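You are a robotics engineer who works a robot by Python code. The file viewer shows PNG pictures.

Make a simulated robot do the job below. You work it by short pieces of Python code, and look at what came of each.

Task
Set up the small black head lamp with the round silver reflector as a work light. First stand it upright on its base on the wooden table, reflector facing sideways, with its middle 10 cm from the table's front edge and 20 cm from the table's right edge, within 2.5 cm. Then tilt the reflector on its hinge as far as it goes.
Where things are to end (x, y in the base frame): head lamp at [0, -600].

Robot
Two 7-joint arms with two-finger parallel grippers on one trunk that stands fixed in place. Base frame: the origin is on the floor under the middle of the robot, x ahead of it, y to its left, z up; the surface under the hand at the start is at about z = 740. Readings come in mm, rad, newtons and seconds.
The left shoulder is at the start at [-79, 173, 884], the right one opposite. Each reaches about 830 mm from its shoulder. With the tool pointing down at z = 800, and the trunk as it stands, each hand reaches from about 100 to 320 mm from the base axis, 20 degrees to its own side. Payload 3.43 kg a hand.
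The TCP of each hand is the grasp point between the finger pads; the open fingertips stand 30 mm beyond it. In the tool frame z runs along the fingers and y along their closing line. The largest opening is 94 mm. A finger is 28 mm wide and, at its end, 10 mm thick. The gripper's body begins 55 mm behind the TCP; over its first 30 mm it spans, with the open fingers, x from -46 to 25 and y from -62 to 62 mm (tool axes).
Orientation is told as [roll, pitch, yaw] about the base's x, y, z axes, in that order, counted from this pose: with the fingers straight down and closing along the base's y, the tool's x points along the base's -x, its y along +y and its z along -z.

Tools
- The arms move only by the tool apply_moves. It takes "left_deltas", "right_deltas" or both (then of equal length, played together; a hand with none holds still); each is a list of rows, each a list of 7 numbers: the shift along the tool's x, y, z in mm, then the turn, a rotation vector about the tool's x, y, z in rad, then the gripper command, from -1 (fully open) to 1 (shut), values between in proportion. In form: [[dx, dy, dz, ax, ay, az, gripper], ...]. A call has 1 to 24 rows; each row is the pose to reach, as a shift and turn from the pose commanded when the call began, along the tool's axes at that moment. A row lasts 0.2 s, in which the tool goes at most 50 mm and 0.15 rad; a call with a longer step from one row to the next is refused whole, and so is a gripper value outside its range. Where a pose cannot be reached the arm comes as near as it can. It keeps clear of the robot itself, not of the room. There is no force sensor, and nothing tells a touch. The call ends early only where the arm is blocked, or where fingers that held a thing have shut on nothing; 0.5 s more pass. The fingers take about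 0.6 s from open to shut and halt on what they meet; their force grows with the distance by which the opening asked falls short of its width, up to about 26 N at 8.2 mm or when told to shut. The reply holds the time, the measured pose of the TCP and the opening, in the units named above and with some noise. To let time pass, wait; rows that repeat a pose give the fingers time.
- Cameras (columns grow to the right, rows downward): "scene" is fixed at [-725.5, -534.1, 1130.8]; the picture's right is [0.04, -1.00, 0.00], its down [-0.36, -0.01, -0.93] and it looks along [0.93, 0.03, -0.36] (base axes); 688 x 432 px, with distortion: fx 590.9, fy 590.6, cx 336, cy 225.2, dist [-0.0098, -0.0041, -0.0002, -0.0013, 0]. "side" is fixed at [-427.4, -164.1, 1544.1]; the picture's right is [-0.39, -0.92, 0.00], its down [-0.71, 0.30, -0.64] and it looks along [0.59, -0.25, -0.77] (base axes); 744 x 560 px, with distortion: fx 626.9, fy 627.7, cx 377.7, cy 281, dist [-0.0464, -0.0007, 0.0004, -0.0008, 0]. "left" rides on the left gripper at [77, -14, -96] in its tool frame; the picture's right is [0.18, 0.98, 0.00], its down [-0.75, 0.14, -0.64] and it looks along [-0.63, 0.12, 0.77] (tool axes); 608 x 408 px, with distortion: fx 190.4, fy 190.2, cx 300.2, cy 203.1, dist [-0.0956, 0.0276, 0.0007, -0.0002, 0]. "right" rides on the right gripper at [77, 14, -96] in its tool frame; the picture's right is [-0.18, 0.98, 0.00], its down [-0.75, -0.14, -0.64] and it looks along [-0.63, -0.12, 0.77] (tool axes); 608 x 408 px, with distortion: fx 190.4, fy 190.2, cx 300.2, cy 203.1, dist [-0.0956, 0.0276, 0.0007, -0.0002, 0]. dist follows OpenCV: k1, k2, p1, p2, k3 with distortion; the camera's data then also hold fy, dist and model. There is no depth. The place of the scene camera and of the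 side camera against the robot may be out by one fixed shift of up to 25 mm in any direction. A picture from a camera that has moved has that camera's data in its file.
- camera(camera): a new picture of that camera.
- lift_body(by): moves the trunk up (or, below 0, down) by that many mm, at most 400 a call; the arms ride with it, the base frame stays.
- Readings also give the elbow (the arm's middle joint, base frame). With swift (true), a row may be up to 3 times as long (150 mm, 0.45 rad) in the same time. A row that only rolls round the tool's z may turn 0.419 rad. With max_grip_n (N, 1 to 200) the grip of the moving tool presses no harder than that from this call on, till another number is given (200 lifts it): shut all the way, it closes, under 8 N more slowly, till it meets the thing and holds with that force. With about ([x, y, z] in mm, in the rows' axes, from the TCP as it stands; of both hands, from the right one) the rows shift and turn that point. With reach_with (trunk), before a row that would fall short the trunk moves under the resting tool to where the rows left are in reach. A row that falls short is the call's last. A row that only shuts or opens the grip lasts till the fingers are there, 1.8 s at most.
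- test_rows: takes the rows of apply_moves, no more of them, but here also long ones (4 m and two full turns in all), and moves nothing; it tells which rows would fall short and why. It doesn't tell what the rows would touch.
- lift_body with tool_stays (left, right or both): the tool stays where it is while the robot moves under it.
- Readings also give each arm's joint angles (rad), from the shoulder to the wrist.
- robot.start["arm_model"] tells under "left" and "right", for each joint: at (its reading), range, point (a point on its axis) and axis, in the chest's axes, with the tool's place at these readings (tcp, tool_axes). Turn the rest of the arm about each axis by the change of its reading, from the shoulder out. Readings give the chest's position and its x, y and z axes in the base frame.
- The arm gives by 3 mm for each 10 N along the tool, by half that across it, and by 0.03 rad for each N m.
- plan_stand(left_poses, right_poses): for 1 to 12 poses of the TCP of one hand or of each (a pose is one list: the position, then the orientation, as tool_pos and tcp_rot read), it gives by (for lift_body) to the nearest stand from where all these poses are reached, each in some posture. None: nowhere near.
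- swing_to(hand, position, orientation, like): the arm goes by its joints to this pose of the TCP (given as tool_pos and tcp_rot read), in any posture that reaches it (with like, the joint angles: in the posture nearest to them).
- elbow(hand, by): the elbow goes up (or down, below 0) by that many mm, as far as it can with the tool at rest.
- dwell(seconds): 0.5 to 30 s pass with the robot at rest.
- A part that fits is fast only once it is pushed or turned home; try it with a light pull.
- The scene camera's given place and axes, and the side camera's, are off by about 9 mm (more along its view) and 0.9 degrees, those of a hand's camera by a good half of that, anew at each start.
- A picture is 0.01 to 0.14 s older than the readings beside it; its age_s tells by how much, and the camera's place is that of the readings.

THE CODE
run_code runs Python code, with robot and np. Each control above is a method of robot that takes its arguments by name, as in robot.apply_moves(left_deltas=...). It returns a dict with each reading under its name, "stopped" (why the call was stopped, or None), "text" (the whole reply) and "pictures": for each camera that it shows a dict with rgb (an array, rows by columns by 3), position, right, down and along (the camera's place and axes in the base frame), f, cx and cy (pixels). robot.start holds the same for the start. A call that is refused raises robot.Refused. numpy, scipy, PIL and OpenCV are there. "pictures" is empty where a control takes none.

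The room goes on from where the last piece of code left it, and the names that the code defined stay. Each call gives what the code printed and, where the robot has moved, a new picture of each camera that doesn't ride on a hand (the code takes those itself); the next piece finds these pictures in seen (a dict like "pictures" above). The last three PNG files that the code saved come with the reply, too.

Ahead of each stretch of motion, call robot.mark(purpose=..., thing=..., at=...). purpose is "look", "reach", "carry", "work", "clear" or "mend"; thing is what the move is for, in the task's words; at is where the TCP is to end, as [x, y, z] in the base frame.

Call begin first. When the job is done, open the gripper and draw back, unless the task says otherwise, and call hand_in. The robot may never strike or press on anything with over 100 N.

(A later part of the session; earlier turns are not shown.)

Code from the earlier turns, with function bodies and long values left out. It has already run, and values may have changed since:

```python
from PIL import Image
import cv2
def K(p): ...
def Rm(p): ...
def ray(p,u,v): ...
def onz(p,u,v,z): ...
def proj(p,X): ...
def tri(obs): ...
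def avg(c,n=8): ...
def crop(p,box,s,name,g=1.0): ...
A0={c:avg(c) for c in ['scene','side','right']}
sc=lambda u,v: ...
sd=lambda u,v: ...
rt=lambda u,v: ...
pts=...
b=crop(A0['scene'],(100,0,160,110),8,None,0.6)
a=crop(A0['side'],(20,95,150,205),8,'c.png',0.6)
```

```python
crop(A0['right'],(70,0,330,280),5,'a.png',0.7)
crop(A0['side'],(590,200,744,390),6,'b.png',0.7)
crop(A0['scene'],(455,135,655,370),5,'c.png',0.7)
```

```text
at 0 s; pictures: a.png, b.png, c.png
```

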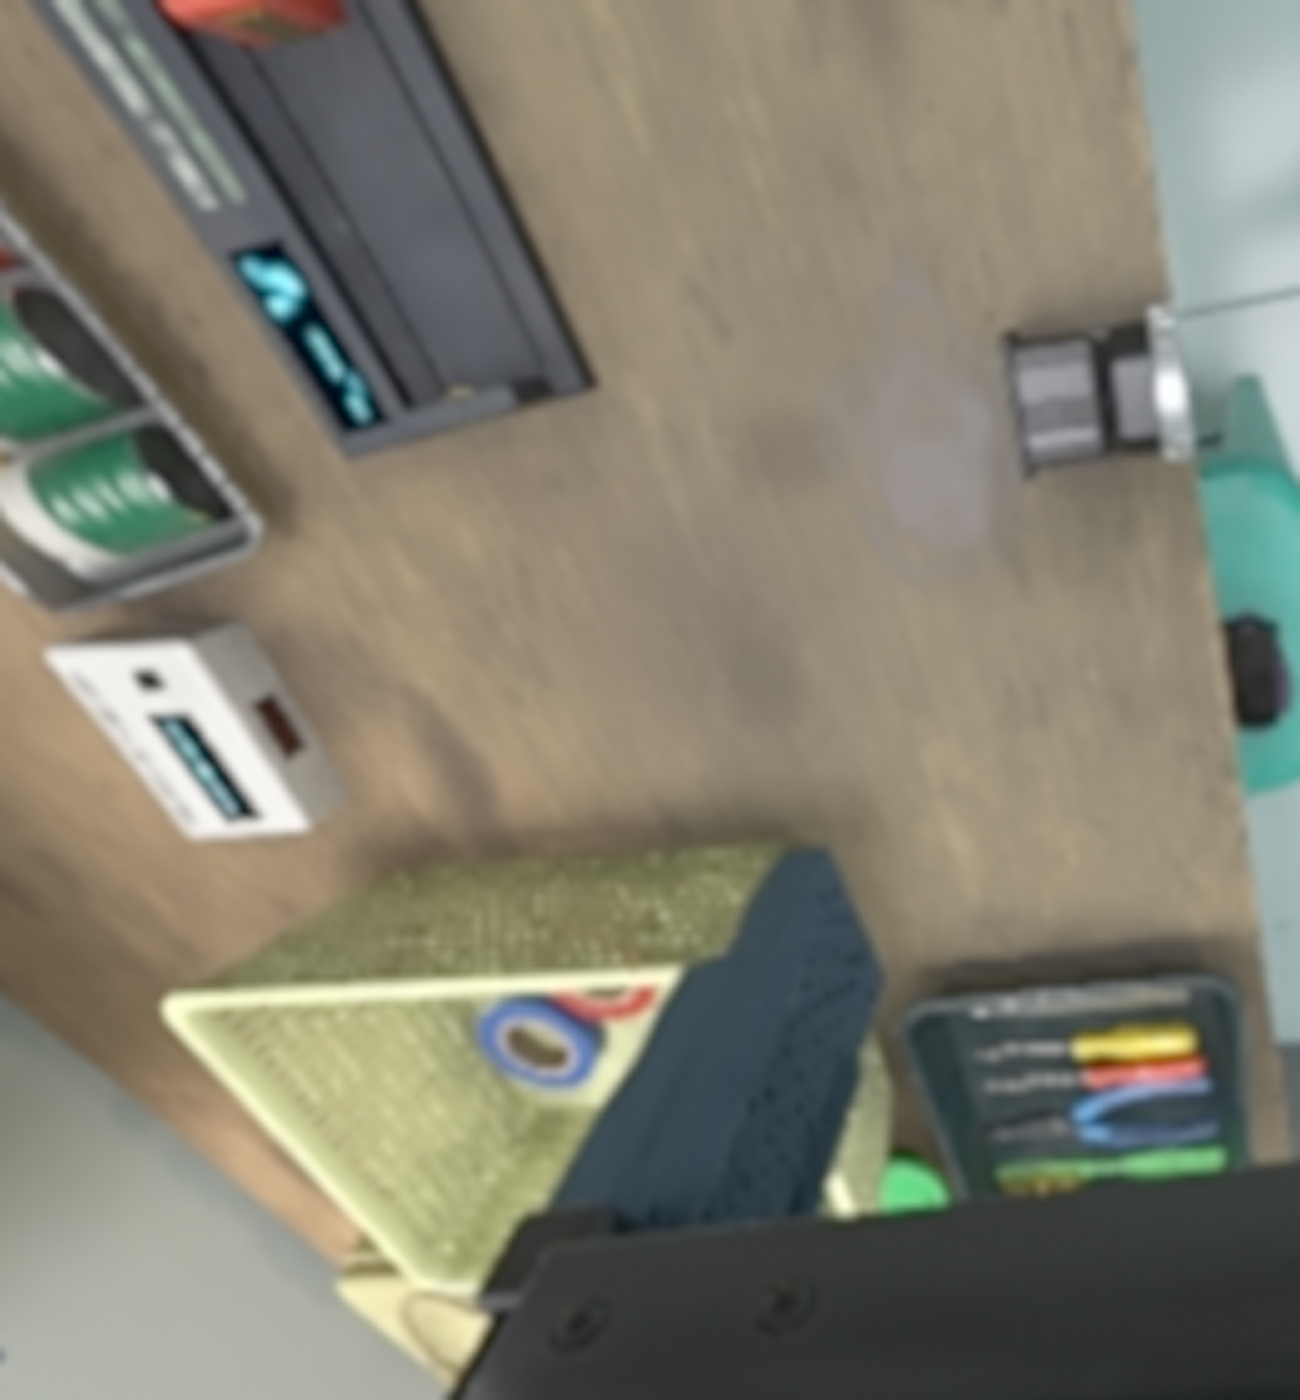

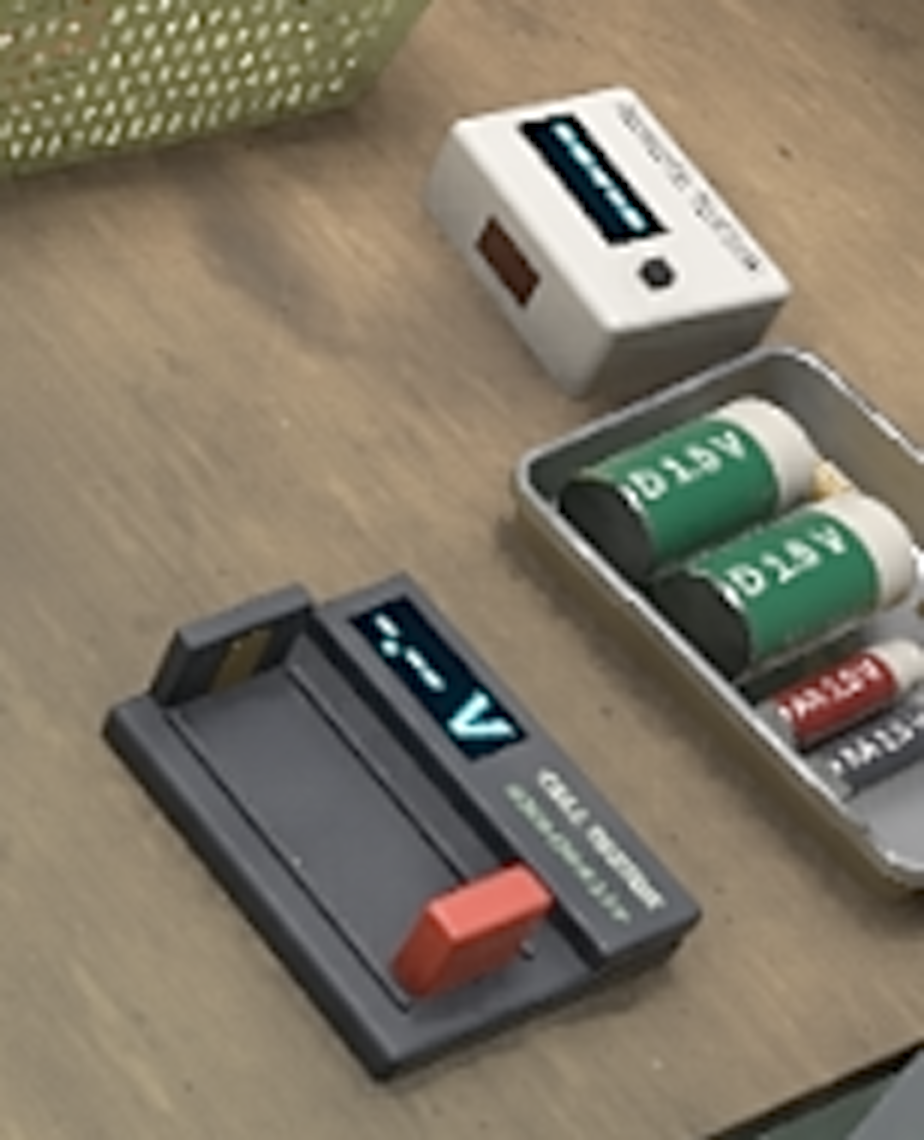

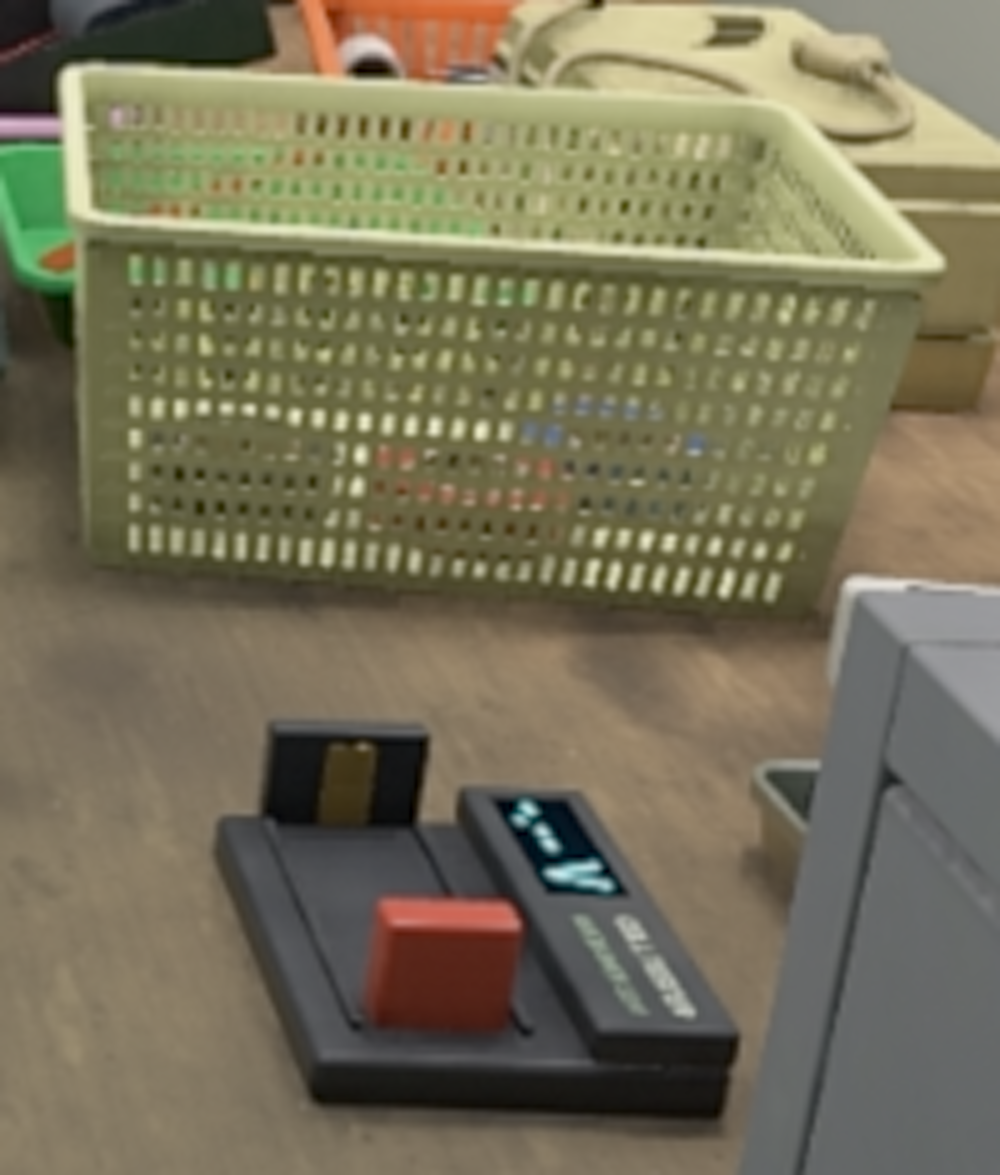

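```python
from scipy.spatial.transform import Rotation as Rot
from scipy.optimize import least_squares
R0=np.diag([-1.,1,-1])
def toolR(rpy): return Rot.from_euler('xyz',rpy).as_matrix()@R0
def rpy_of(R): return Rot.from_matrix(R@R0.T).as_euler('xyz')
def cv(c,x0,y0,s): return lambda u,v:(c,x0+u/s-.5,y0+v/s-.5)
sc=cv('scene',335,245,16);sd=cv('side',468,303,16);rt=cv('right',260,52,16)
r2=cv('right',70,0,5);d2=cv('side',590,200,6);s2=cv('scene',455,135,5)
d3=cv('side',372,160,3);s3=cv('scene',300,140,3);r3=cv('right',0,0,2)
s4=cv('scene',305,0,8);s5=cv('scene',100-125,0,8);d4=cv('side',450,120,8);d5=cv('side',20,95,8)
pts={'plate near top':[sc(778,497),sd(868,503),rt(180,240)],
'plate far top':[sc(802,272),sd(668,160),rt(245,690)],
'plate near bot':[sc(765,828),sd(815,688)],
'tab near rear':[sc(392,285),sd(508,437),rt(518,320)],
'tab far rear':[sc(402,178),sd(405,262),rt(548,575)],
'tab near front':[sc(250,280),sd(395,468),rt(640,312)],
'button':[sc(655,365),sd(648,348),rt(330,490)],
'lug top':[sc(420,510),sd(555,597),rt(478,235)],
'body near bot front':[sc(450,785),sd(540,738)],
'disp1':[r2(230,254),d2(527,737),s2(628,897)],
'disp2':[r2(275,243),d2(472,761),s2(548,895)],
'disp3':[r2(347,432),d2(403,595),s2(565,799)],
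'disp4':[r2(386,421),d2(350,618),s2(494,798)],
'testcorner':[r2(592,386),d2(108,712),s2(220,820)],
'wbtn':[r2(148,680),d2(657,272)],
'wwin':[r2(279,727),d2(508,262)],
'basket':[r2(168,1005),d3(930,20),s2(940,262)],
'tcorner':[d3(531,899),s3(104,700)],
'red1':[d2(458,942),s2(380,920)],
'yellow':[r2(1195,1038),d3(148,136)],
'redh':[r2(1085,1078),d3(232,93),s3(324,198)],
}
# points fixed in the tool frame: (name, [(hand,obs)])
tp={'tip+':[('right',s4(150,775)),('right',d4(175,778)),('left',d5(315,792)),('right',r3(727,297))],
'tip-':[('right',s4(815,787)),('left',s5(1305,807)),('right',d4(775,590)),('left',d5(918,635)),('right',r3(461,340))],
'sc1':[('right',s4(230,158)),('right',r3(793,483)),('right',d4(385,300)),('left',d5(187,380))],
'sc2':[('right',s4(347,158)),('right',r3(687,497)),('right',d4(497,268)),('left',d5(302,352))],
'sc3':[('right',s4(638,161)),('right',r3(453,522)),('left',s5(1100,388))],
'sc4':[('right',s4(760,160)),('right',r3(372,530)),('left',d5(680,257)),('left',s5(1175,387))]}
T0={h:(np.array(robot.start[h+'_tool_pos']),toolR(robot.start[h+'_tcp_rot'])) for h in ['left','right']}
def adj(p,dt,dr,local=False):
    q=dict(p);R=Rm(p)
    if local: dt=R.T@dt; dr=R.T@dr
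    R=R@Rot.from_rotvec(dr).as_matrix().T
    q['position']=p['position']+dt;q['right'],q['down'],q['along']=R
    return q
names=list(pts)
def cams(x): return {'scene':adj(A0['scene'],x[0:3]+x[18:21],x[3:6]),'side':adj(A0['side'],x[6:9]+x[18:21],x[9:12]),'right':adj(A0['right'],x[12:15],x[15:18],True)}
def res(x):
    C=cams(x);r=[]
    r+=list(x[0:3]/8)+list(x[3:6]/.012)+list(x[6:9]/8)+list(x[9:12]/.012)+list(x[12:15]/3.5)+list(x[15:18]/.006)+list(x[18:21]/14)
    tx,sx,sy1,sy2,sz=x[21:26]; r.append((tx-12)/2)
    L={'tip+':[tx,52,30],'tip-':[tx,-52,30],'sc1':[sx,sy1,sz],'sc2':[sx,sy2,sz],'sc3':[sx,-sy2,sz],'sc4':[sx,-sy1,sz]}
    for k,os in tp.items():
        for h,(c,u,v) in os: r+=list((proj(C[c],T0[h][0]+T0[h][1]@L[k])[0]-[u,v])/.8)
    for i,k in enumerate(names):
        for c,u,v in pts[k]: r+=list((proj(C[c],x[26+3*i:29+3*i])[0]-[u,v])/.6)
    return np.array(r)
x0=np.r_[np.zeros(21),12,25,40,22,-65,np.concatenate([tri([(A0[c],u,v) for c,u,v in pts[k]])[0] for k in names])]
s=least_squares(res,x0,x_scale='jac',loss='soft_l1');X=s.x
print(X[:26],s.cost,np.abs(s.fun).max())
for i,k in enumerate(names): print(k,X[26+3*i:29+3*i])
C0=cams(X)
for c,uv in [('scene',[(335,373),(347,255),(358,170),(590,383)]),('side',[(549,459),(470,332),(390,208),(740,377)]),('right',[(296,0),(303,55),(318,160),(322,195)])]:
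    for u,v in uv: print(c,u,v,onz(C0[c],u,v,740))
```

```text
[ -2.758  -1.989  -0.517  -0.006   0.006   0.023   1.978   2.59   -3.184
   0.003   0.004   0.002   1.97    2.744  -7.26   -0.007   0.009  -0.
  -2.128   1.645 -16.361  11.933  22.496  39.261  21.46  -63.631] 22.014539123818935 3.460618601257437
plate near top [ -27.079 -556.433  769.872]
plate far top [  13.76  -559.268  771.237]
plate near bot [ -26.809 -556.739  739.071]
tab near rear [ -14.76  -524.157  782.225]
tab far rear [   7.162 -525.095  781.946]
tab near front [ -13.453 -512.601  781.834]
button [  -3.247 -546.723  770.011]
lug top [ -21.906 -527.271  764.976]
body near bot front [ -21.542 -530.203  739.249]
disp1 [ -96.451 -790.961  760.737]
disp2 [ -96.718 -772.788  761.144]
disp3 [ -47.68  -790.453  761.236]
disp4 [ -48.069 -772.949  761.336]
testcorner [ -41.926 -705.424  748.803]
wbtn [   9.673 -919.634  773.602]
wwin [  41.654 -903.527  752.856]
basket [ 111.892 -931.766  857.248]
tcorner [-197.241 -502.751  735.01 ]
red1 [-146.995 -717.977  781.541]
yellow [ 291.418 -544.639  753.494]
redh [ 307.719 -607.841  752.004]
scene 335 373 [-204.429 -504.145  740.   ]
scene 347 255 [ 101.724 -503.851  740.   ]
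scene 358 170 [ 578.426 -508.889  740.   ]
scene 590 383 [-204.72  -770.065  740.   ]
side 549 459 [-198.845 -501.166  740.   ]
side 470 332 [  23.038 -501.09   740.   ]
side 390 208 [ 318.577 -496.885  740.   ]
side 740 377 [-203.451 -829.006  740.   ]
right 296 0 [-100.089 -502.012  740.   ]
right 303 55 [ -32.391 -503.389  740.   ]
right 318 160 [ 166.085 -503.498  740.   ]
right 322 195 [ 267.214 -505.397  740.   ]
at 0 s; pictures: none, as the robot has not moved
```

```python
def lampframe(o,yaw):
    # u: along hinge, v: forward (reflector), w: up ; yaw 0 -> forward=+y
    R=Rot.from_euler('z',yaw).as_matrix(); return lambda P:np.array(P,float)@R.T+o
rim=[sd(160,322),sd(112,400),sd(135,560),sd(200,700),sd(300,785),sd(340,720),sd(318,570),sd(250,410),sc(108,620),sc(112,420),sc(135,230),rt(700,170),rt(782,630)]
def rr(x):
    F=lampframe(x[:3],x[3]);t=np.linspace(0,2*np.pi,720)
    Pn=F(np.c_[x[4]*np.cos(t),0*t,x[4]*np.sin(t)])
    return [np.min(np.linalg.norm(proj(C0[c],Pn)-[u,v],axis=1)) for c,u,v in rim]
s=least_squares(rr,[-3,-502,762,-.07,22]);print(s.x,s.fun)
def onplane(p,u,v,o,n):
    d=ray(p,u,v);return p['position']+d*np.dot(np.array(o)-p['position'],n)/np.dot(d,n)
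for k,(uv,xx) in {'lugtopfront':(sc(382,520),-22),'lugbotfront':(sc(360,735),-22),'lugbotrear':(sc(445,745),-22),'ledge front':(sc(235,700),-14),'ledge rear':(sc(345,700),-14),'body top':(sc(600,528),-23),'cone top':(sc(405,250),-4),'cone end':(sc(462,330),-4)}.items():
    print(k,onplane(C0['scene'],uv[1],uv[2],[xx,0,0],[1,0,0]))
cur=robot.start
def rows_to(poses,cmd):
    p0,Rr=cmd
    return [list(map(float,np.r_[Rr.T@(np.array(p)-p0),Rot.from_matrix(Rr.T@R).as_rotvec(),g])) for p,R,g in poses]
cmd=T0['right']
for yaw in (np.pi/2-.07,-np.pi/2-.07):
    R=toolR([0,0,yaw])
    print(yaw,robot.test_rows(right_deltas=rows_to([([-5,-544,850],R,-1),([-5,-544,776],R,-1),([0,-614,776],R,-1)],cmd))['text'])
for rpy in ([-np.pi/2,0,0],[-1.2,0,0],[-0.9,0,0]):
    print(robot.plan_stand(left_poses=[[0,-580,770]+rpy])['text'])
```

```text
[  -3.585 -502.964  761.214   -0.035   22.61 ] [0.279 0.248 0.024 0.187 0.161 0.176 0.08  0.143 0.596 0.639 0.231 1.553
 0.41 ]
lugtopfront [ -22.    -523.962  764.011]
lugbotfront [ -22.    -522.514  743.874]
lugbotrear [ -22.    -529.667  743.193]
ledge front [ -14.   -511.71  742.64]
ledge rear [ -14.    -521.044  742.979]
body top [ -23.    -542.075  764.399]
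cone top [  -4.    -525.133  780.496]
cone end [  -4.    -530.105  773.22 ]
1.5007963267948965 every row is in reach
-1.6407963267948966 every row is in reach
by: -100.0
by: 0.0
by: None
at 0 s; pictures: scene, side
```

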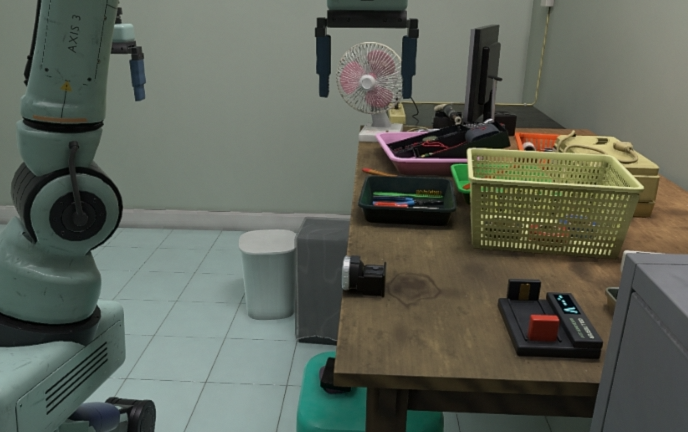

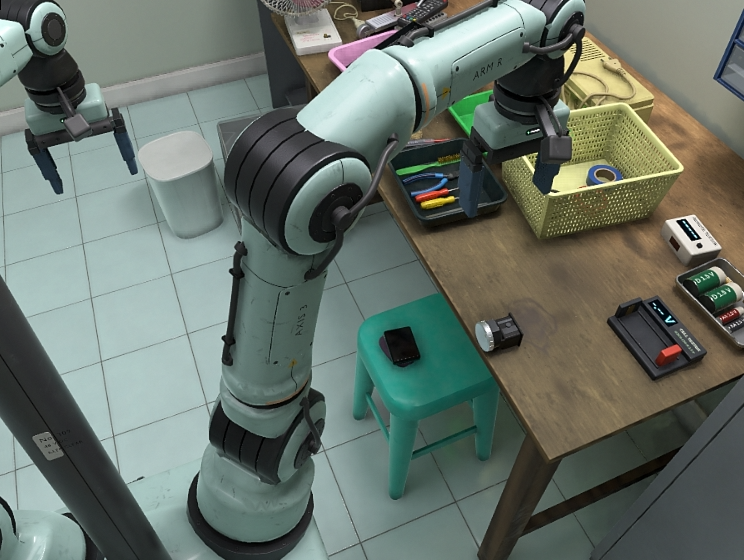

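```python
for yaw in (np.pi/2-.06,-np.pi/2-.06):
    R=toolR([0,0,yaw])
    seq=[([-5,-544,850],R,-1),([-5,-544,776],R,-1),([0,-614,776],R,-1)]
    for a in (-20,-45,-20,0,20,40):
        Ra=Rot.from_euler('x',a,degrees=True).as_matrix()@R
        seq.append((np.array([0,-578,762])-Ra[:,2]*20,Ra,-1))
    print(yaw,[np.round(q[0]) for q in seq],robot.test_rows(right_deltas=rows_to(seq,cmd))['text'])
```

```text
1.5107963267948965 [array([  -5, -544,  850]), array([  -5, -544,  776]), array([   0, -614,  776]), array([   0., -571.,  781.]), array([   0., -564.,  776.]), array([   0., -571.,  781.]), array([   0., -578.,  782.]), array([   0., -585.,  781.]), array([   0., -591.,  777.])] every row is in reach
-1.6307963267948966 [array([  -5, -544,  850]), array([  -5, -544,  776]), array([   0, -614,  776]), array([   0., -571.,  781.]), array([   0., -564.,  776.]), array([   0., -571.,  781.]), array([   0., -578.,  782.]), array([   0., -585.,  781.]), array([   0., -591.,  777.])] every row is in reach
at 0 s; pictures: scene, side
```

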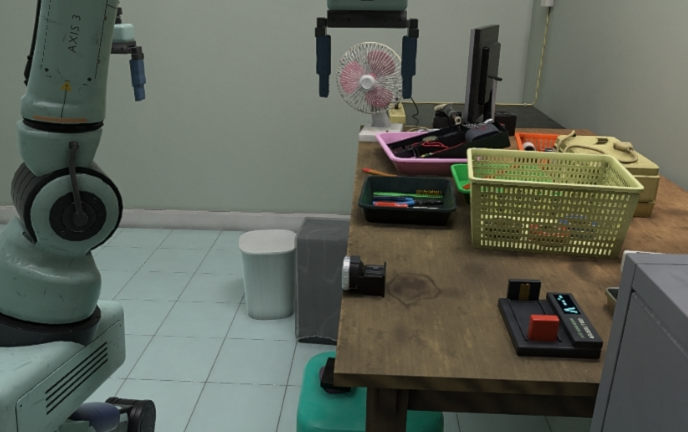

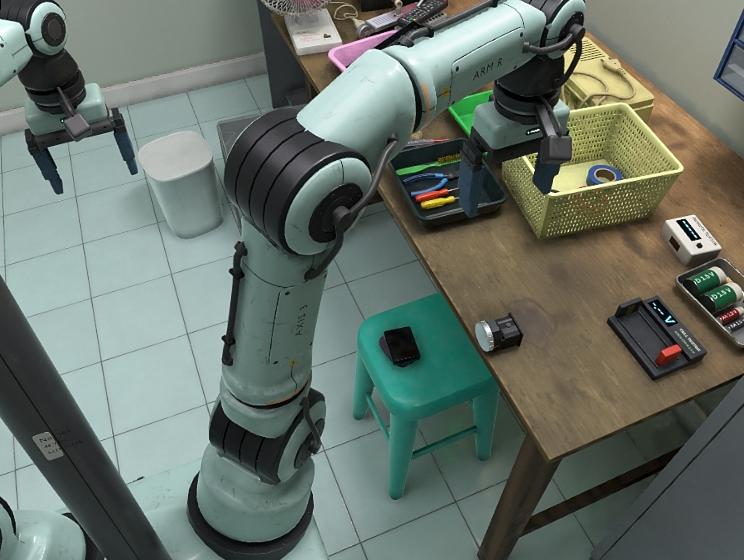

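```python
from scipy.spatial.transform import Slerp
G=lambda w:1-2*w/94
grip=-1.
def seg(a,b,n,ease=True):
    out=[];sl=Slerp([0,1],Rot.from_matrix([a[1],b[1]]))
    for i in range(1,n+1):
        t=i/n
        if ease: t=.5*t+.5*(3*t*t-2*t**3)
        t=min(t,1.)
        out.append((np.array(a[0],float)*(1-t)+np.array(b[0],float)*t,sl(t).as_matrix(),a[2]*(1-t)+b[2]*t))
    return out
def here(): return (cmd[0],cmd[1],grip)
def play(poses,**kw):
    global cmd,grip,cur
    cur=robot.apply_moves(right_deltas=rows_to(poses,cmd),**kw)
    cmd=(np.array(poses[-1][0],float),poses[-1][1]);grip=poses[-1][2]
    print('stopped',cur['stopped'],'t',cur['time'],'pos',cur['right_tool_pos'],'rot',cur['right_tcp_rot'],'w',cur['right_width'],'cmd',cmd[0],rpy_of(cmd[1]),'q',cur['right_joint angles'])
    return cur
robot.mark(purpose='reach',thing='head lamp',at=[-5,-540,776])
play(seg(here(),([2,-538,865],toolR([0,0,.95]),G(80)),9))
print(cur['text'])
A1={'right':avg('right')};T1=(np.array(cur['right_tool_pos']),toolR(cur['right_tcp_rot']))
def around(p,Xw,hw,hh,s,name,g=.55):
    u,v=proj(p,Xw)[0];H,W=p['rgb'].shape[:2]
    x0=int(np.clip(u-hw,0,W-2*hw));y0=int(np.clip(v-hh,0,H-2*hh));print(name,'origin',x0,y0,'scale',s)
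    return crop(p,(x0,y0,x0+2*hw,y0+2*hh),s,name,g)
around(A1['right'],[-5,-530,760],50,50,10,'a.png')
```

```text
stopped None t 2.6 pos [0.8, -538.9, 864.1] rot [0.002, -0.002, 0.951] w 78.9 cmd [   2. -538.  865.] [0.   0.   0.95] q [0.63, -0.23, -0.646, 1.908, -0.049, 1.031, -2.26]
time: 2.6
left_tool_pos: [359.5, -50.7, 960.4]
left_tcp_rot: [-0.001, 0.001, -0.003]
left_width: 94.0
left_joint angles: [-0.731, 0.567, -0.002, 1.087, -0.391, 1.571, 0.709]
left_elbow: [122.4, 135.8, 1135.7]
right_tool_pos: [0.8, -538.9, 864.1]
right_tcp_rot: [0.002, -0.002, 0.951]
right_width: 78.9
right_joint angles: [0.63, -0.23, -0.646, 1.908, -0.049, 1.031, -2.26]
right_elbow: [-67.1, -274.9, 1190.6]
right joints allow a turn about the tool's z of: [5.411, -1.745]
trunk travel left (down, up): [-160.0, 176.0]
chest position: [-108.6, 0.4, 890.2]
chest axes: [[0.9806, 0.0, -0.1959], [0.0, 1.0, 0.0], [0.1959, 0.0, 0.9806]]
a.png origin 259 90 scale 10
at 3 s; pictures: scene, side, a.png
```

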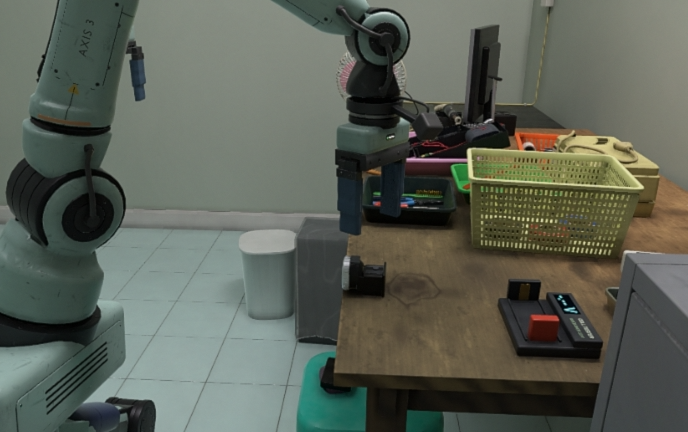

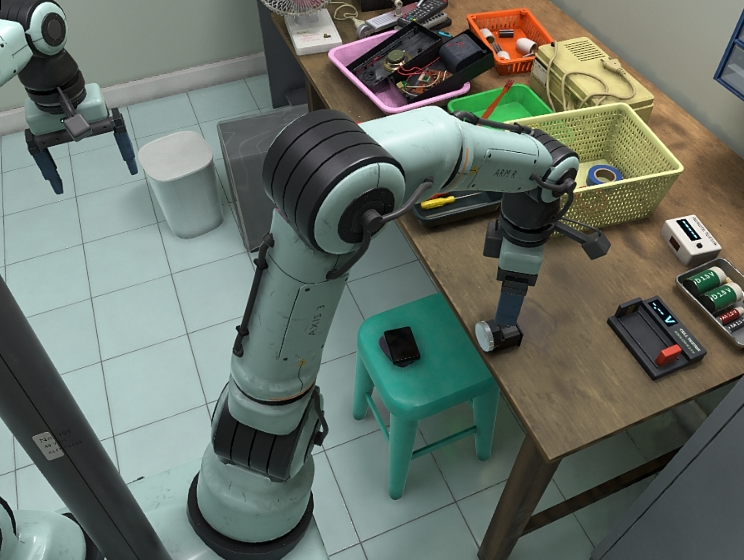

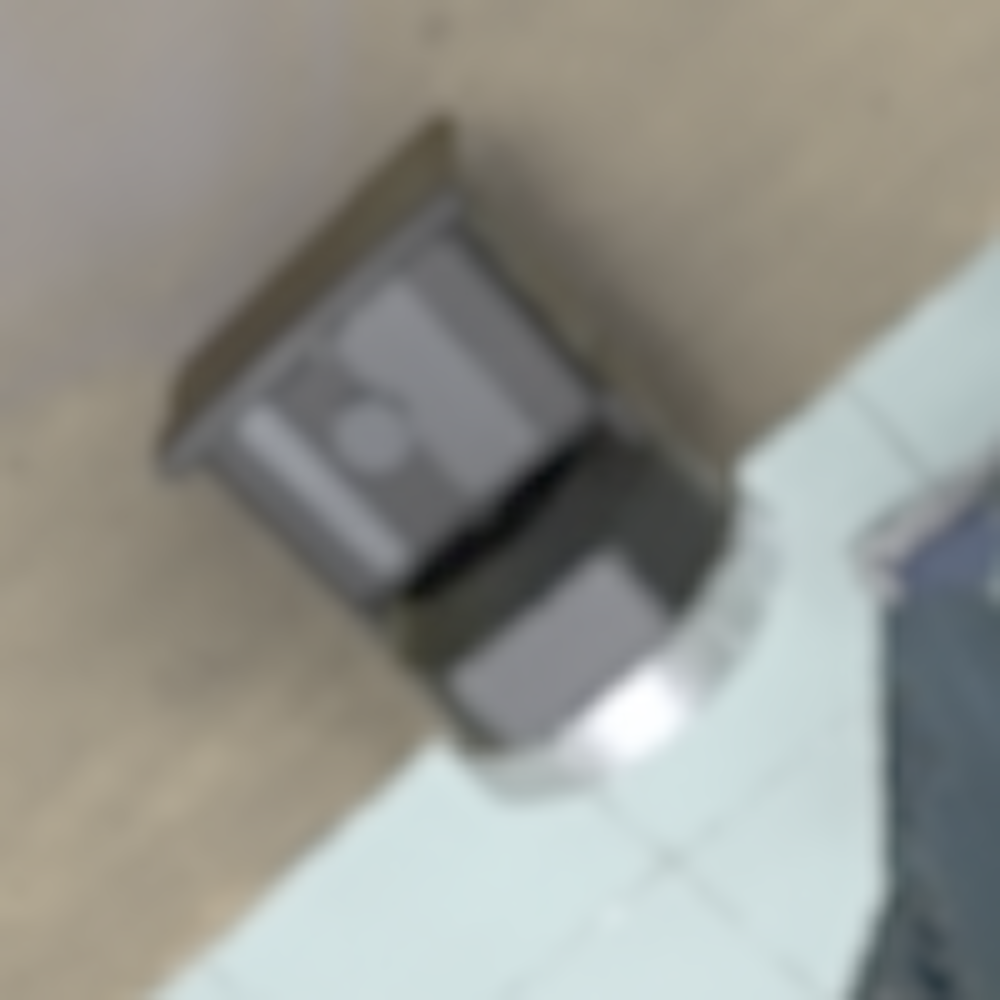

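```python
def hc(p): return adj(p,X[12:15],X[15:18],True)
h1=cv('h1',259,90,10)
o1={'plate near top':h1(460,200),'plate far top':h1(165,468),'plate near bot':h1(447,118),'tab near rear':h1(613,545),'tab far rear':h1(447,682),'tab near front':h1(675,622),'button':h1(372,437),'lug top':h1(620,415)}
for k,(c,u,v) in o1.items():
    i=names.index(k);Xk=X[26+3*i:29+3*i]
    print(k,Xk,onz(hc(A1['right']),u,v,Xk[2]),onz(A1['right'],u,v,Xk[2]))
for uv in [(150,1000),(430,742),(745,460),(1000,228)]:
    c,u,v=h1(*uv);print(onz(hc(A1['right']),u,v,740))
crop(A1['right'],(0,0,608,408),2,'a.png',.8)
A1['scene']=avg('scene');A1['side']=avg('side')
crop(A1['scene'],(325,140,425,305),6,'b.png',.6)
```

```text
plate near top [ -27.079 -556.433  769.872] [ -27.14  -554.73   769.872] [ -24.948 -557.805  769.872]
plate far top [  13.76  -559.268  771.237] [  12.954 -558.22   771.237] [  13.546 -561.386  771.237]
plate near bot [ -26.809 -556.739  739.071] [ -27.529 -555.999  739.071] [ -25.178 -559.124  739.071]
tab near rear [ -14.76  -524.157  782.225] [ -16.335 -522.43   782.225] [ -14.547 -527.007  782.225]
tab far rear [   7.162 -525.095  781.946] [   6.365 -523.546  781.946] [   7.167 -528.204  781.946]
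tab near front [ -13.453 -512.601  781.834] [ -15.095 -511.37   781.834] [ -13.316 -516.473  781.834]
button [  -3.247 -546.723  770.011] [  -4.094 -544.61   770.011] [  -2.772 -548.239  770.011]
lug top [ -21.906 -527.271  764.976] [ -22.852 -526.205  764.976] [ -20.674 -530.489  764.976]
[  87.66 -503.08  740.  ]
[  28.695 -503.318  740.   ]
[ -25.545 -503.078  740.   ]
[ -63.774 -503.464  740.   ]
at 3 s; pictures: a.png, b.png
```

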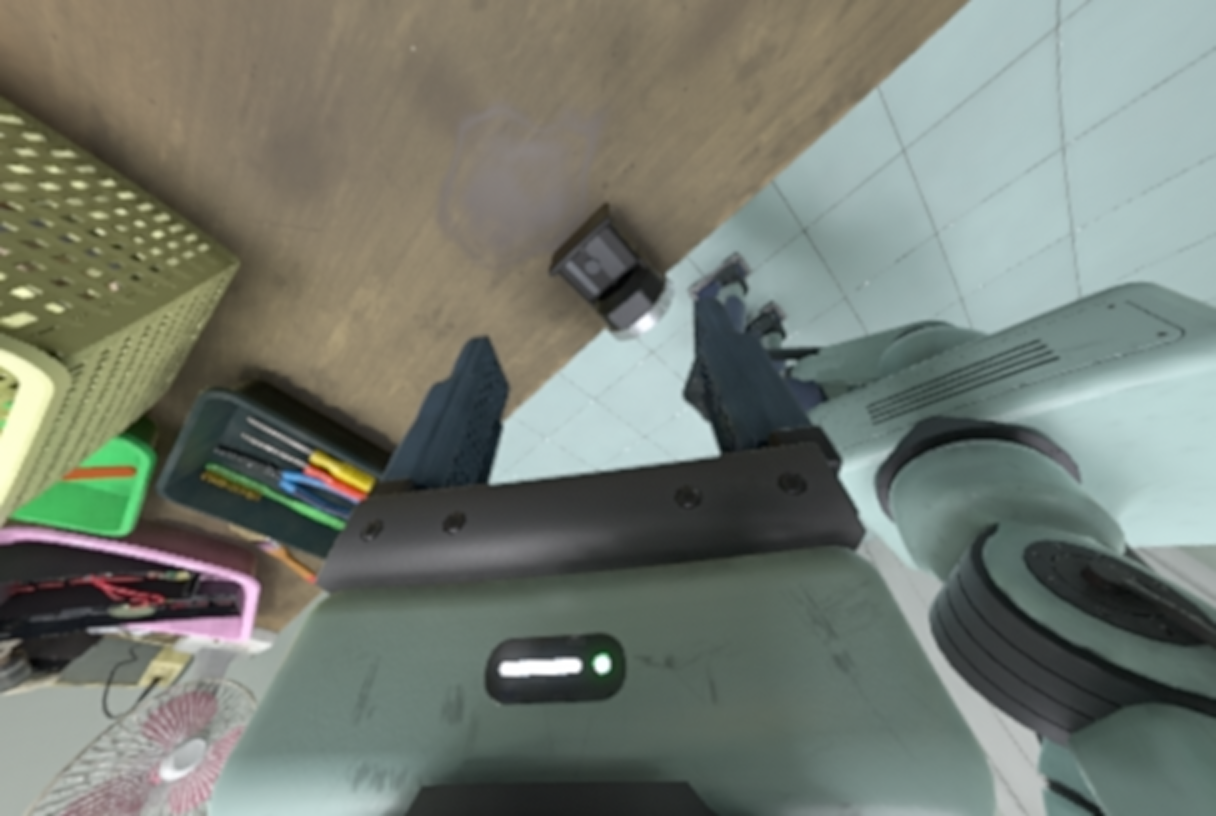

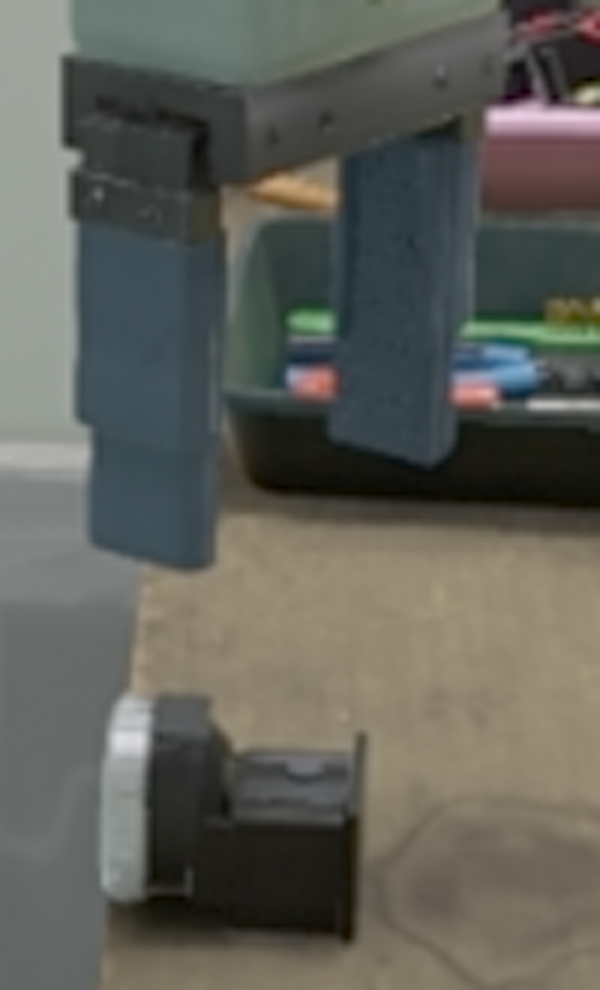

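```python
Rg=toolR([0,0,np.pi/2-.07])
a=([-4.5,-539,822],toolR([0,0,1.45]),G(70))
play(seg(here(),a,4,False)+seg(a,([-5.5,-539.5,795],Rg,G(66)),3,False))
A2={c:avg(c) for c in ['right','scene','side']};T2=(np.array(cur['right_tool_pos']),toolR(cur['right_tcp_rot']))
around(A2['right'],[-5,-535,760],90,65,7,'a.png')
crop(A2['scene'],(330,215,410,305),10,'b.png',.55);
```

```text
stopped None t 4.5 pos [-6.1, -538.6, 794.8] rot [0.002, -0.002, 1.502] w 67.1 cmd [  -5.5 -539.5  795. ] [0.    0.    1.501] q [0.492, -0.101, -0.855, 2.018, 0.061, 0.812, -2.929]
a.png origin 213 112 scale 7
at 4 s; pictures: scene, side, a.png, b.png
```

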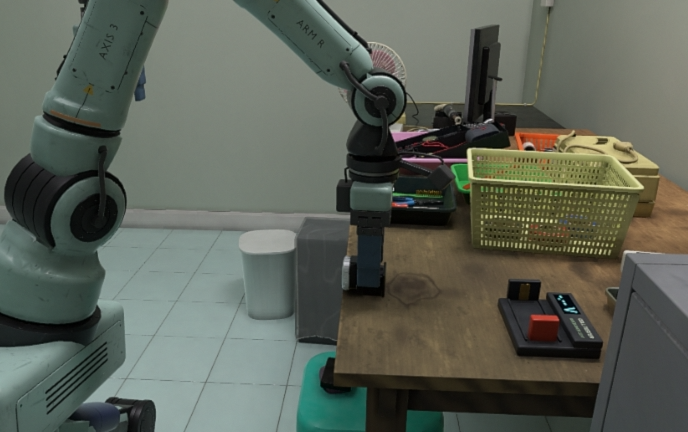

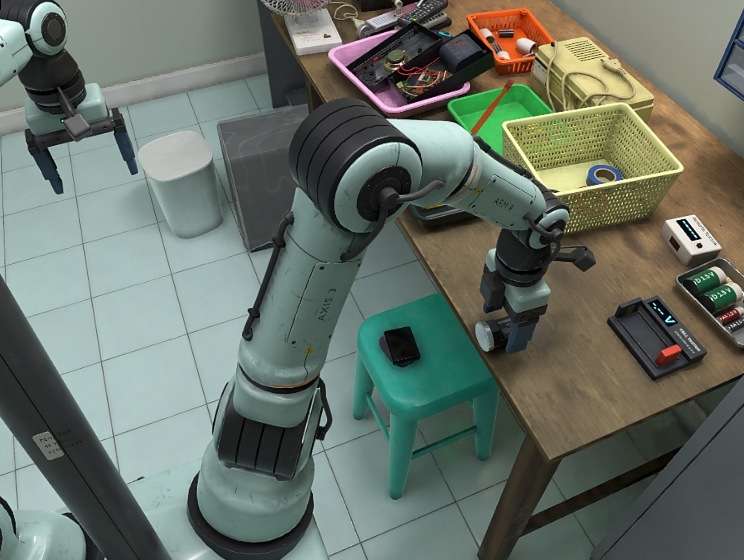

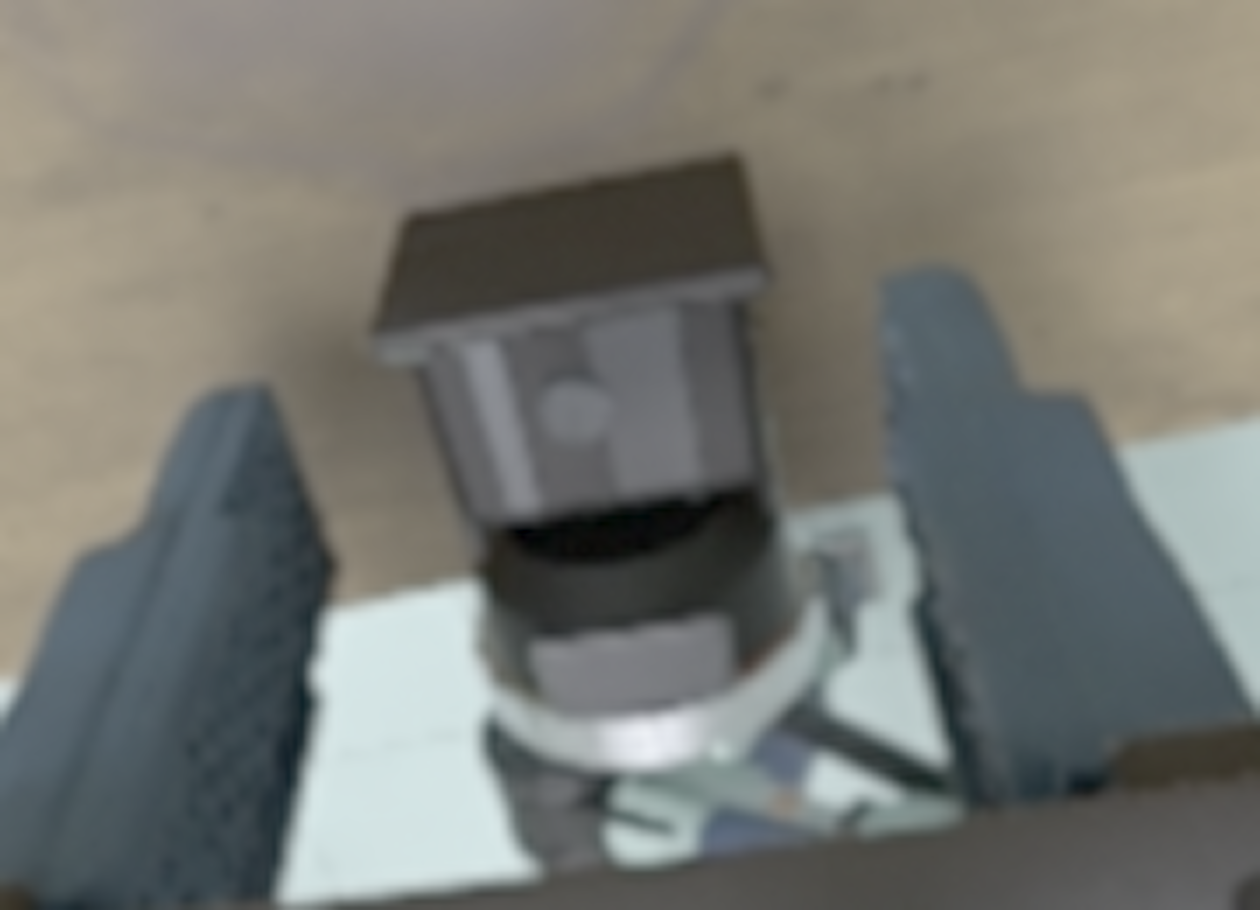

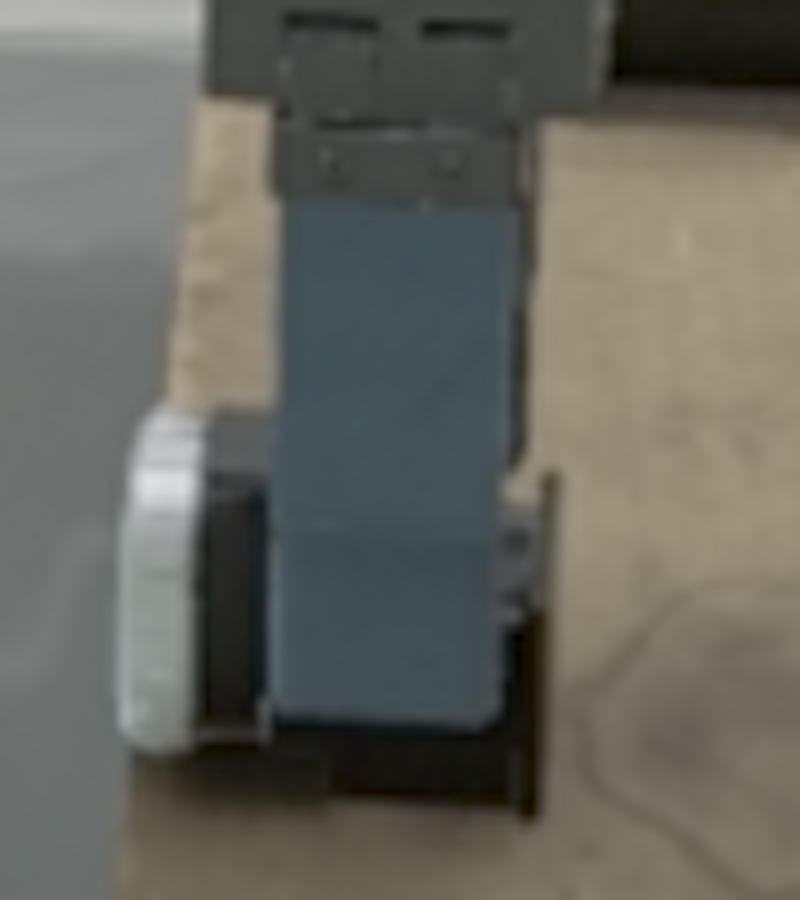

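```python
h2=cv('h2',213,112,7)
o2={'plate near top':h2(770,275),'plate far top':h2(376,348),'plate near bot':h2(740,156),'tab near rear':h2(730,613),'tab far rear':h2(528,643),'button':h2(577,412)}
more={'plate far bot':(h2(408,216),740),'plate near top rear':(h2(768,262),770.5),'plate far top rear':(h2(370,336),770.5),'plate near top front':(h2(768,293),770.5),'plate far top front':(h2(385,367),770.5),'body near front':(h2(755,483),766),'body far front':(h2(478,528),766),'tip+ in':(h2(882,275),764.8),'tip- in':(h2(266,383),764.8),'tip- in front':(h2(335,560),764.8)}
for k,o in o2.items():
    i=names.index(k);more[k]=(o,X[28+3*i])
for k,((c,u,v),z) in more.items():
    W=onz(hc(A2['right']),u,v,z);print(k,W,T2[1].T@(W-T2[0]))
for xx in (-14,14):
    W=T2[0]+T2[1]@[xx,43.5,30];print(W,(proj(C0['scene'],W)[0]+.5-[330,215])*10)
```

```text
plate far bot [  13.968 -560.354  740.   ] [ 20.432 -21.626  54.716]
plate near top rear [ -27.283 -557.58   770.5  ] [20.44  19.78  24.299]
plate far top rear [  14.672 -559.949  770.5  ] [ 19.919 -22.239  24.216]
plate near top front [ -26.667 -554.206  770.5  ] [17.032 19.397 24.305]
plate far top front [  14.429 -556.081  770.5  ] [ 16.077 -21.731  24.224]
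body near front [ -20.895 -528.398  766.   ] [-9.103 15.403 28.849]
body far front [  12.655 -530.455  766.   ] [ -9.357 -18.208  28.782]
tip+ in [ -38.971 -550.461  764.8  ] [14.153 31.917 30.036]
tip- in [  29.927 -554.934  764.8  ] [ 13.879 -37.125  29.898]
tip- in front [  31.723 -529.581  764.8  ] [-11.537 -37.173  29.949]
plate near top [ -27.234 -555.824  769.872] [18.686 19.851 24.931]
plate far top [  14.327 -558.803  771.237] [ 18.798 -21.814  23.481]
plate near bot [ -26.97  -557.121  739.071] [20.023 19.437 55.728]
tab near rear [ -15.58  -523.01   782.225] [-14.876  10.504  12.626]
tab far rear [   7.523 -524.295  781.946] [-15.182 -12.633  12.859]
button [  -3.831 -545.217  770.011] [ 6.495 -2.769 24.77 ]
[ -48.59  -521.579  764.915] [265.268 709.873]
[ -50.515 -549.513  764.859] [482.34 724.1 ]
at 4 s; pictures: none, as the robot has not moved
```

```python
pg=[-6.5,-539.5,777]
play(seg(here(),(pg,Rg,G(56)),3)+[(pg,Rg,1.)],max_grip_n=15)
A3={c:avg(c,4) for c in ['right','scene','side']};T3=(np.array(cur['right_tool_pos']),toolR(cur['right_tcp_rot']))
around(A3['right'],[-5,-535,760],90,65,7,'a.png')
crop(A3['scene'],(330,215,410,305),10,'b.png',.55);
```

```text
stopped None t 6.7 pos [-6.8, -538.8, 777.4] rot [0.0, -0.004, 1.5] w 37.3 cmd [  -6.5 -539.5  777. ] [0.    0.    1.501] q [0.489, -0.045, -0.888, 2.035, 0.138, 0.764, -3.0]
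a.png origin 211 125 scale 7
at 7 s; pictures: scene, side, a.png, b.png
```

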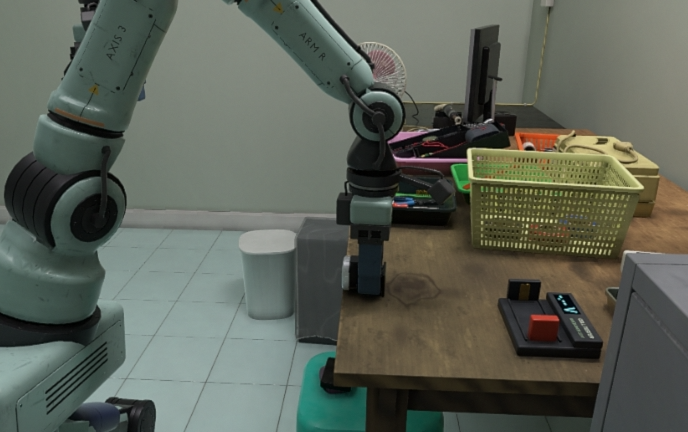

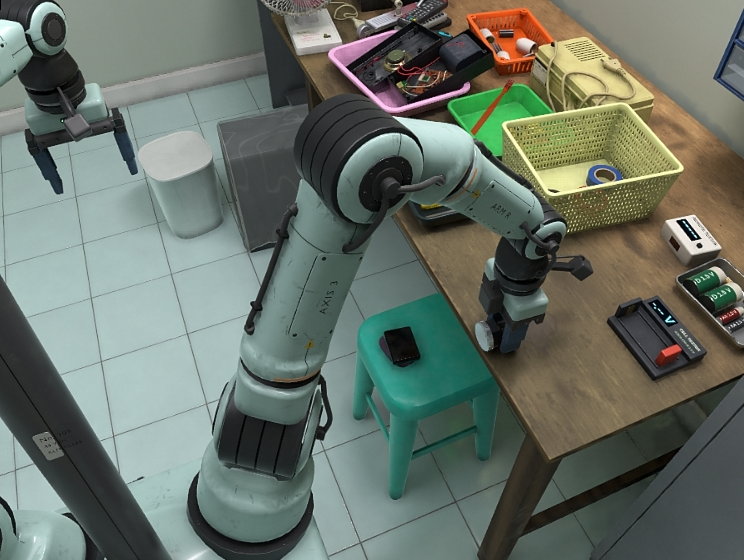

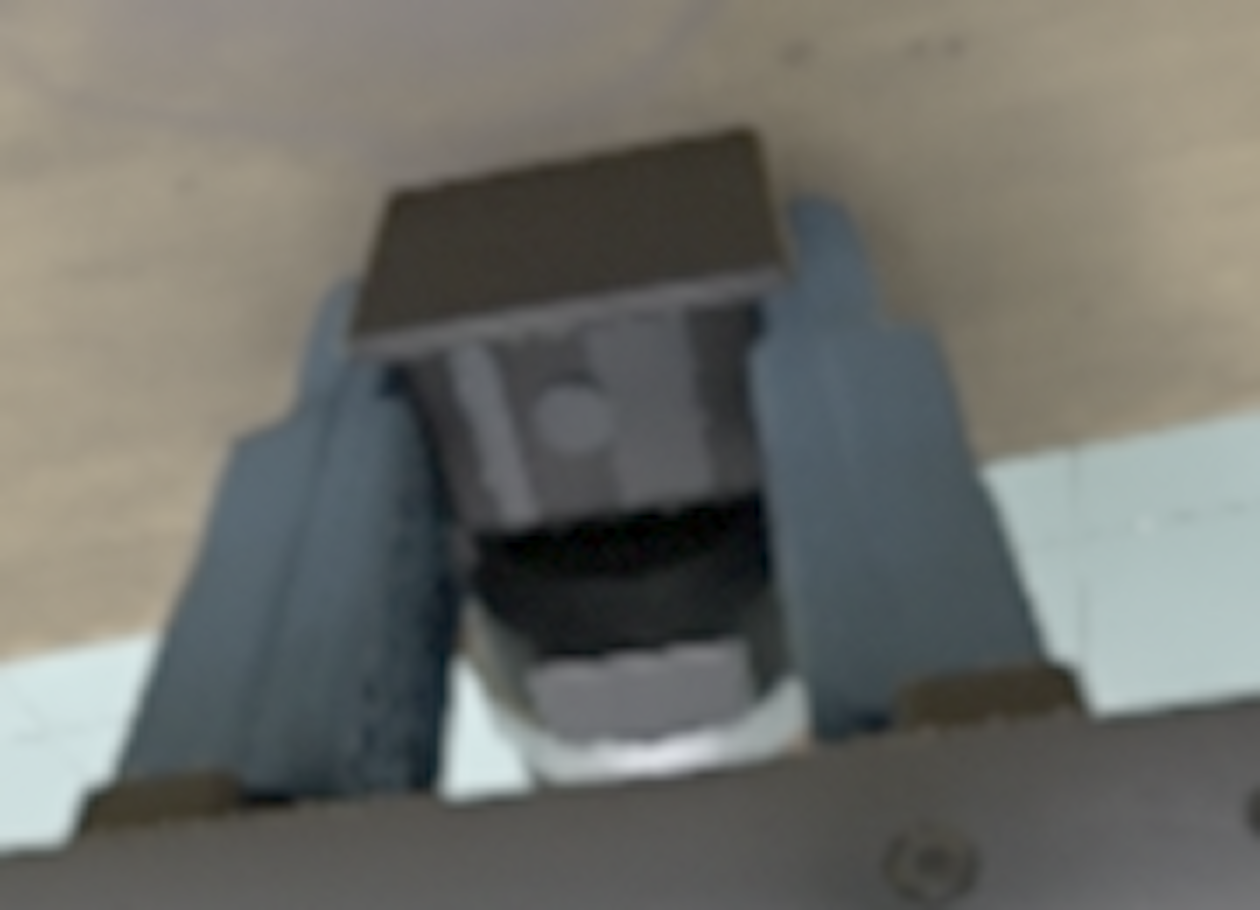

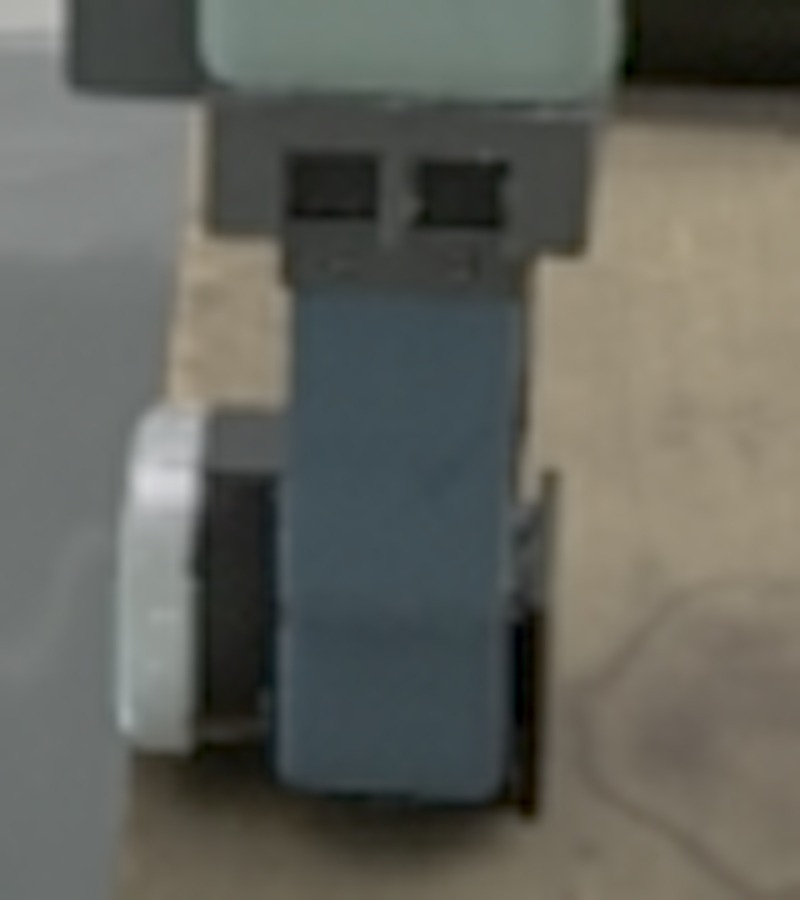

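```python
p0=np.array(pg);p1=p0+[5,-70,0]
path=[(p0+(p1-p0)*f+[0,0,h],Rg,1.) for f,h in [(0,7),(.06,20),(.26,30),(.52,33),(.78,29),(.95,19),(1,9),(1,3),(1,-.3)]]
t=robot.test_rows(right_deltas=rows_to(path,cmd))['text'];print(t)
if 'every row is in reach' in t:
    robot.mark(purpose='carry',thing='head lamp',at=list(map(float,p1)))
    play(path)
    A4={c:avg(c,4) for c in ['right','scene','side']};T4=(np.array(cur['right_tool_pos']),toolR(cur['right_tcp_rot']))
    crop(A4['right'],(211,125,391,255),7,'a.png',.55)
    around(A4['scene'],[0,-600,770],40,45,10,'b.png');
```

```text
every row is in reach
stopped None t 10.7 pos [-1.5, -609.7, 778.1] rot [0.0, 0.003, 1.501] w 37.3 cmd [  -1.5 -609.5  776.7] [0.    0.    1.501] q [-0.623, -0.614, -1.55, 1.744, -0.717, 1.052, -2.334]
b.png origin 363 237 scale 10
at 11 s; pictures: scene, side, a.png, b.png
```

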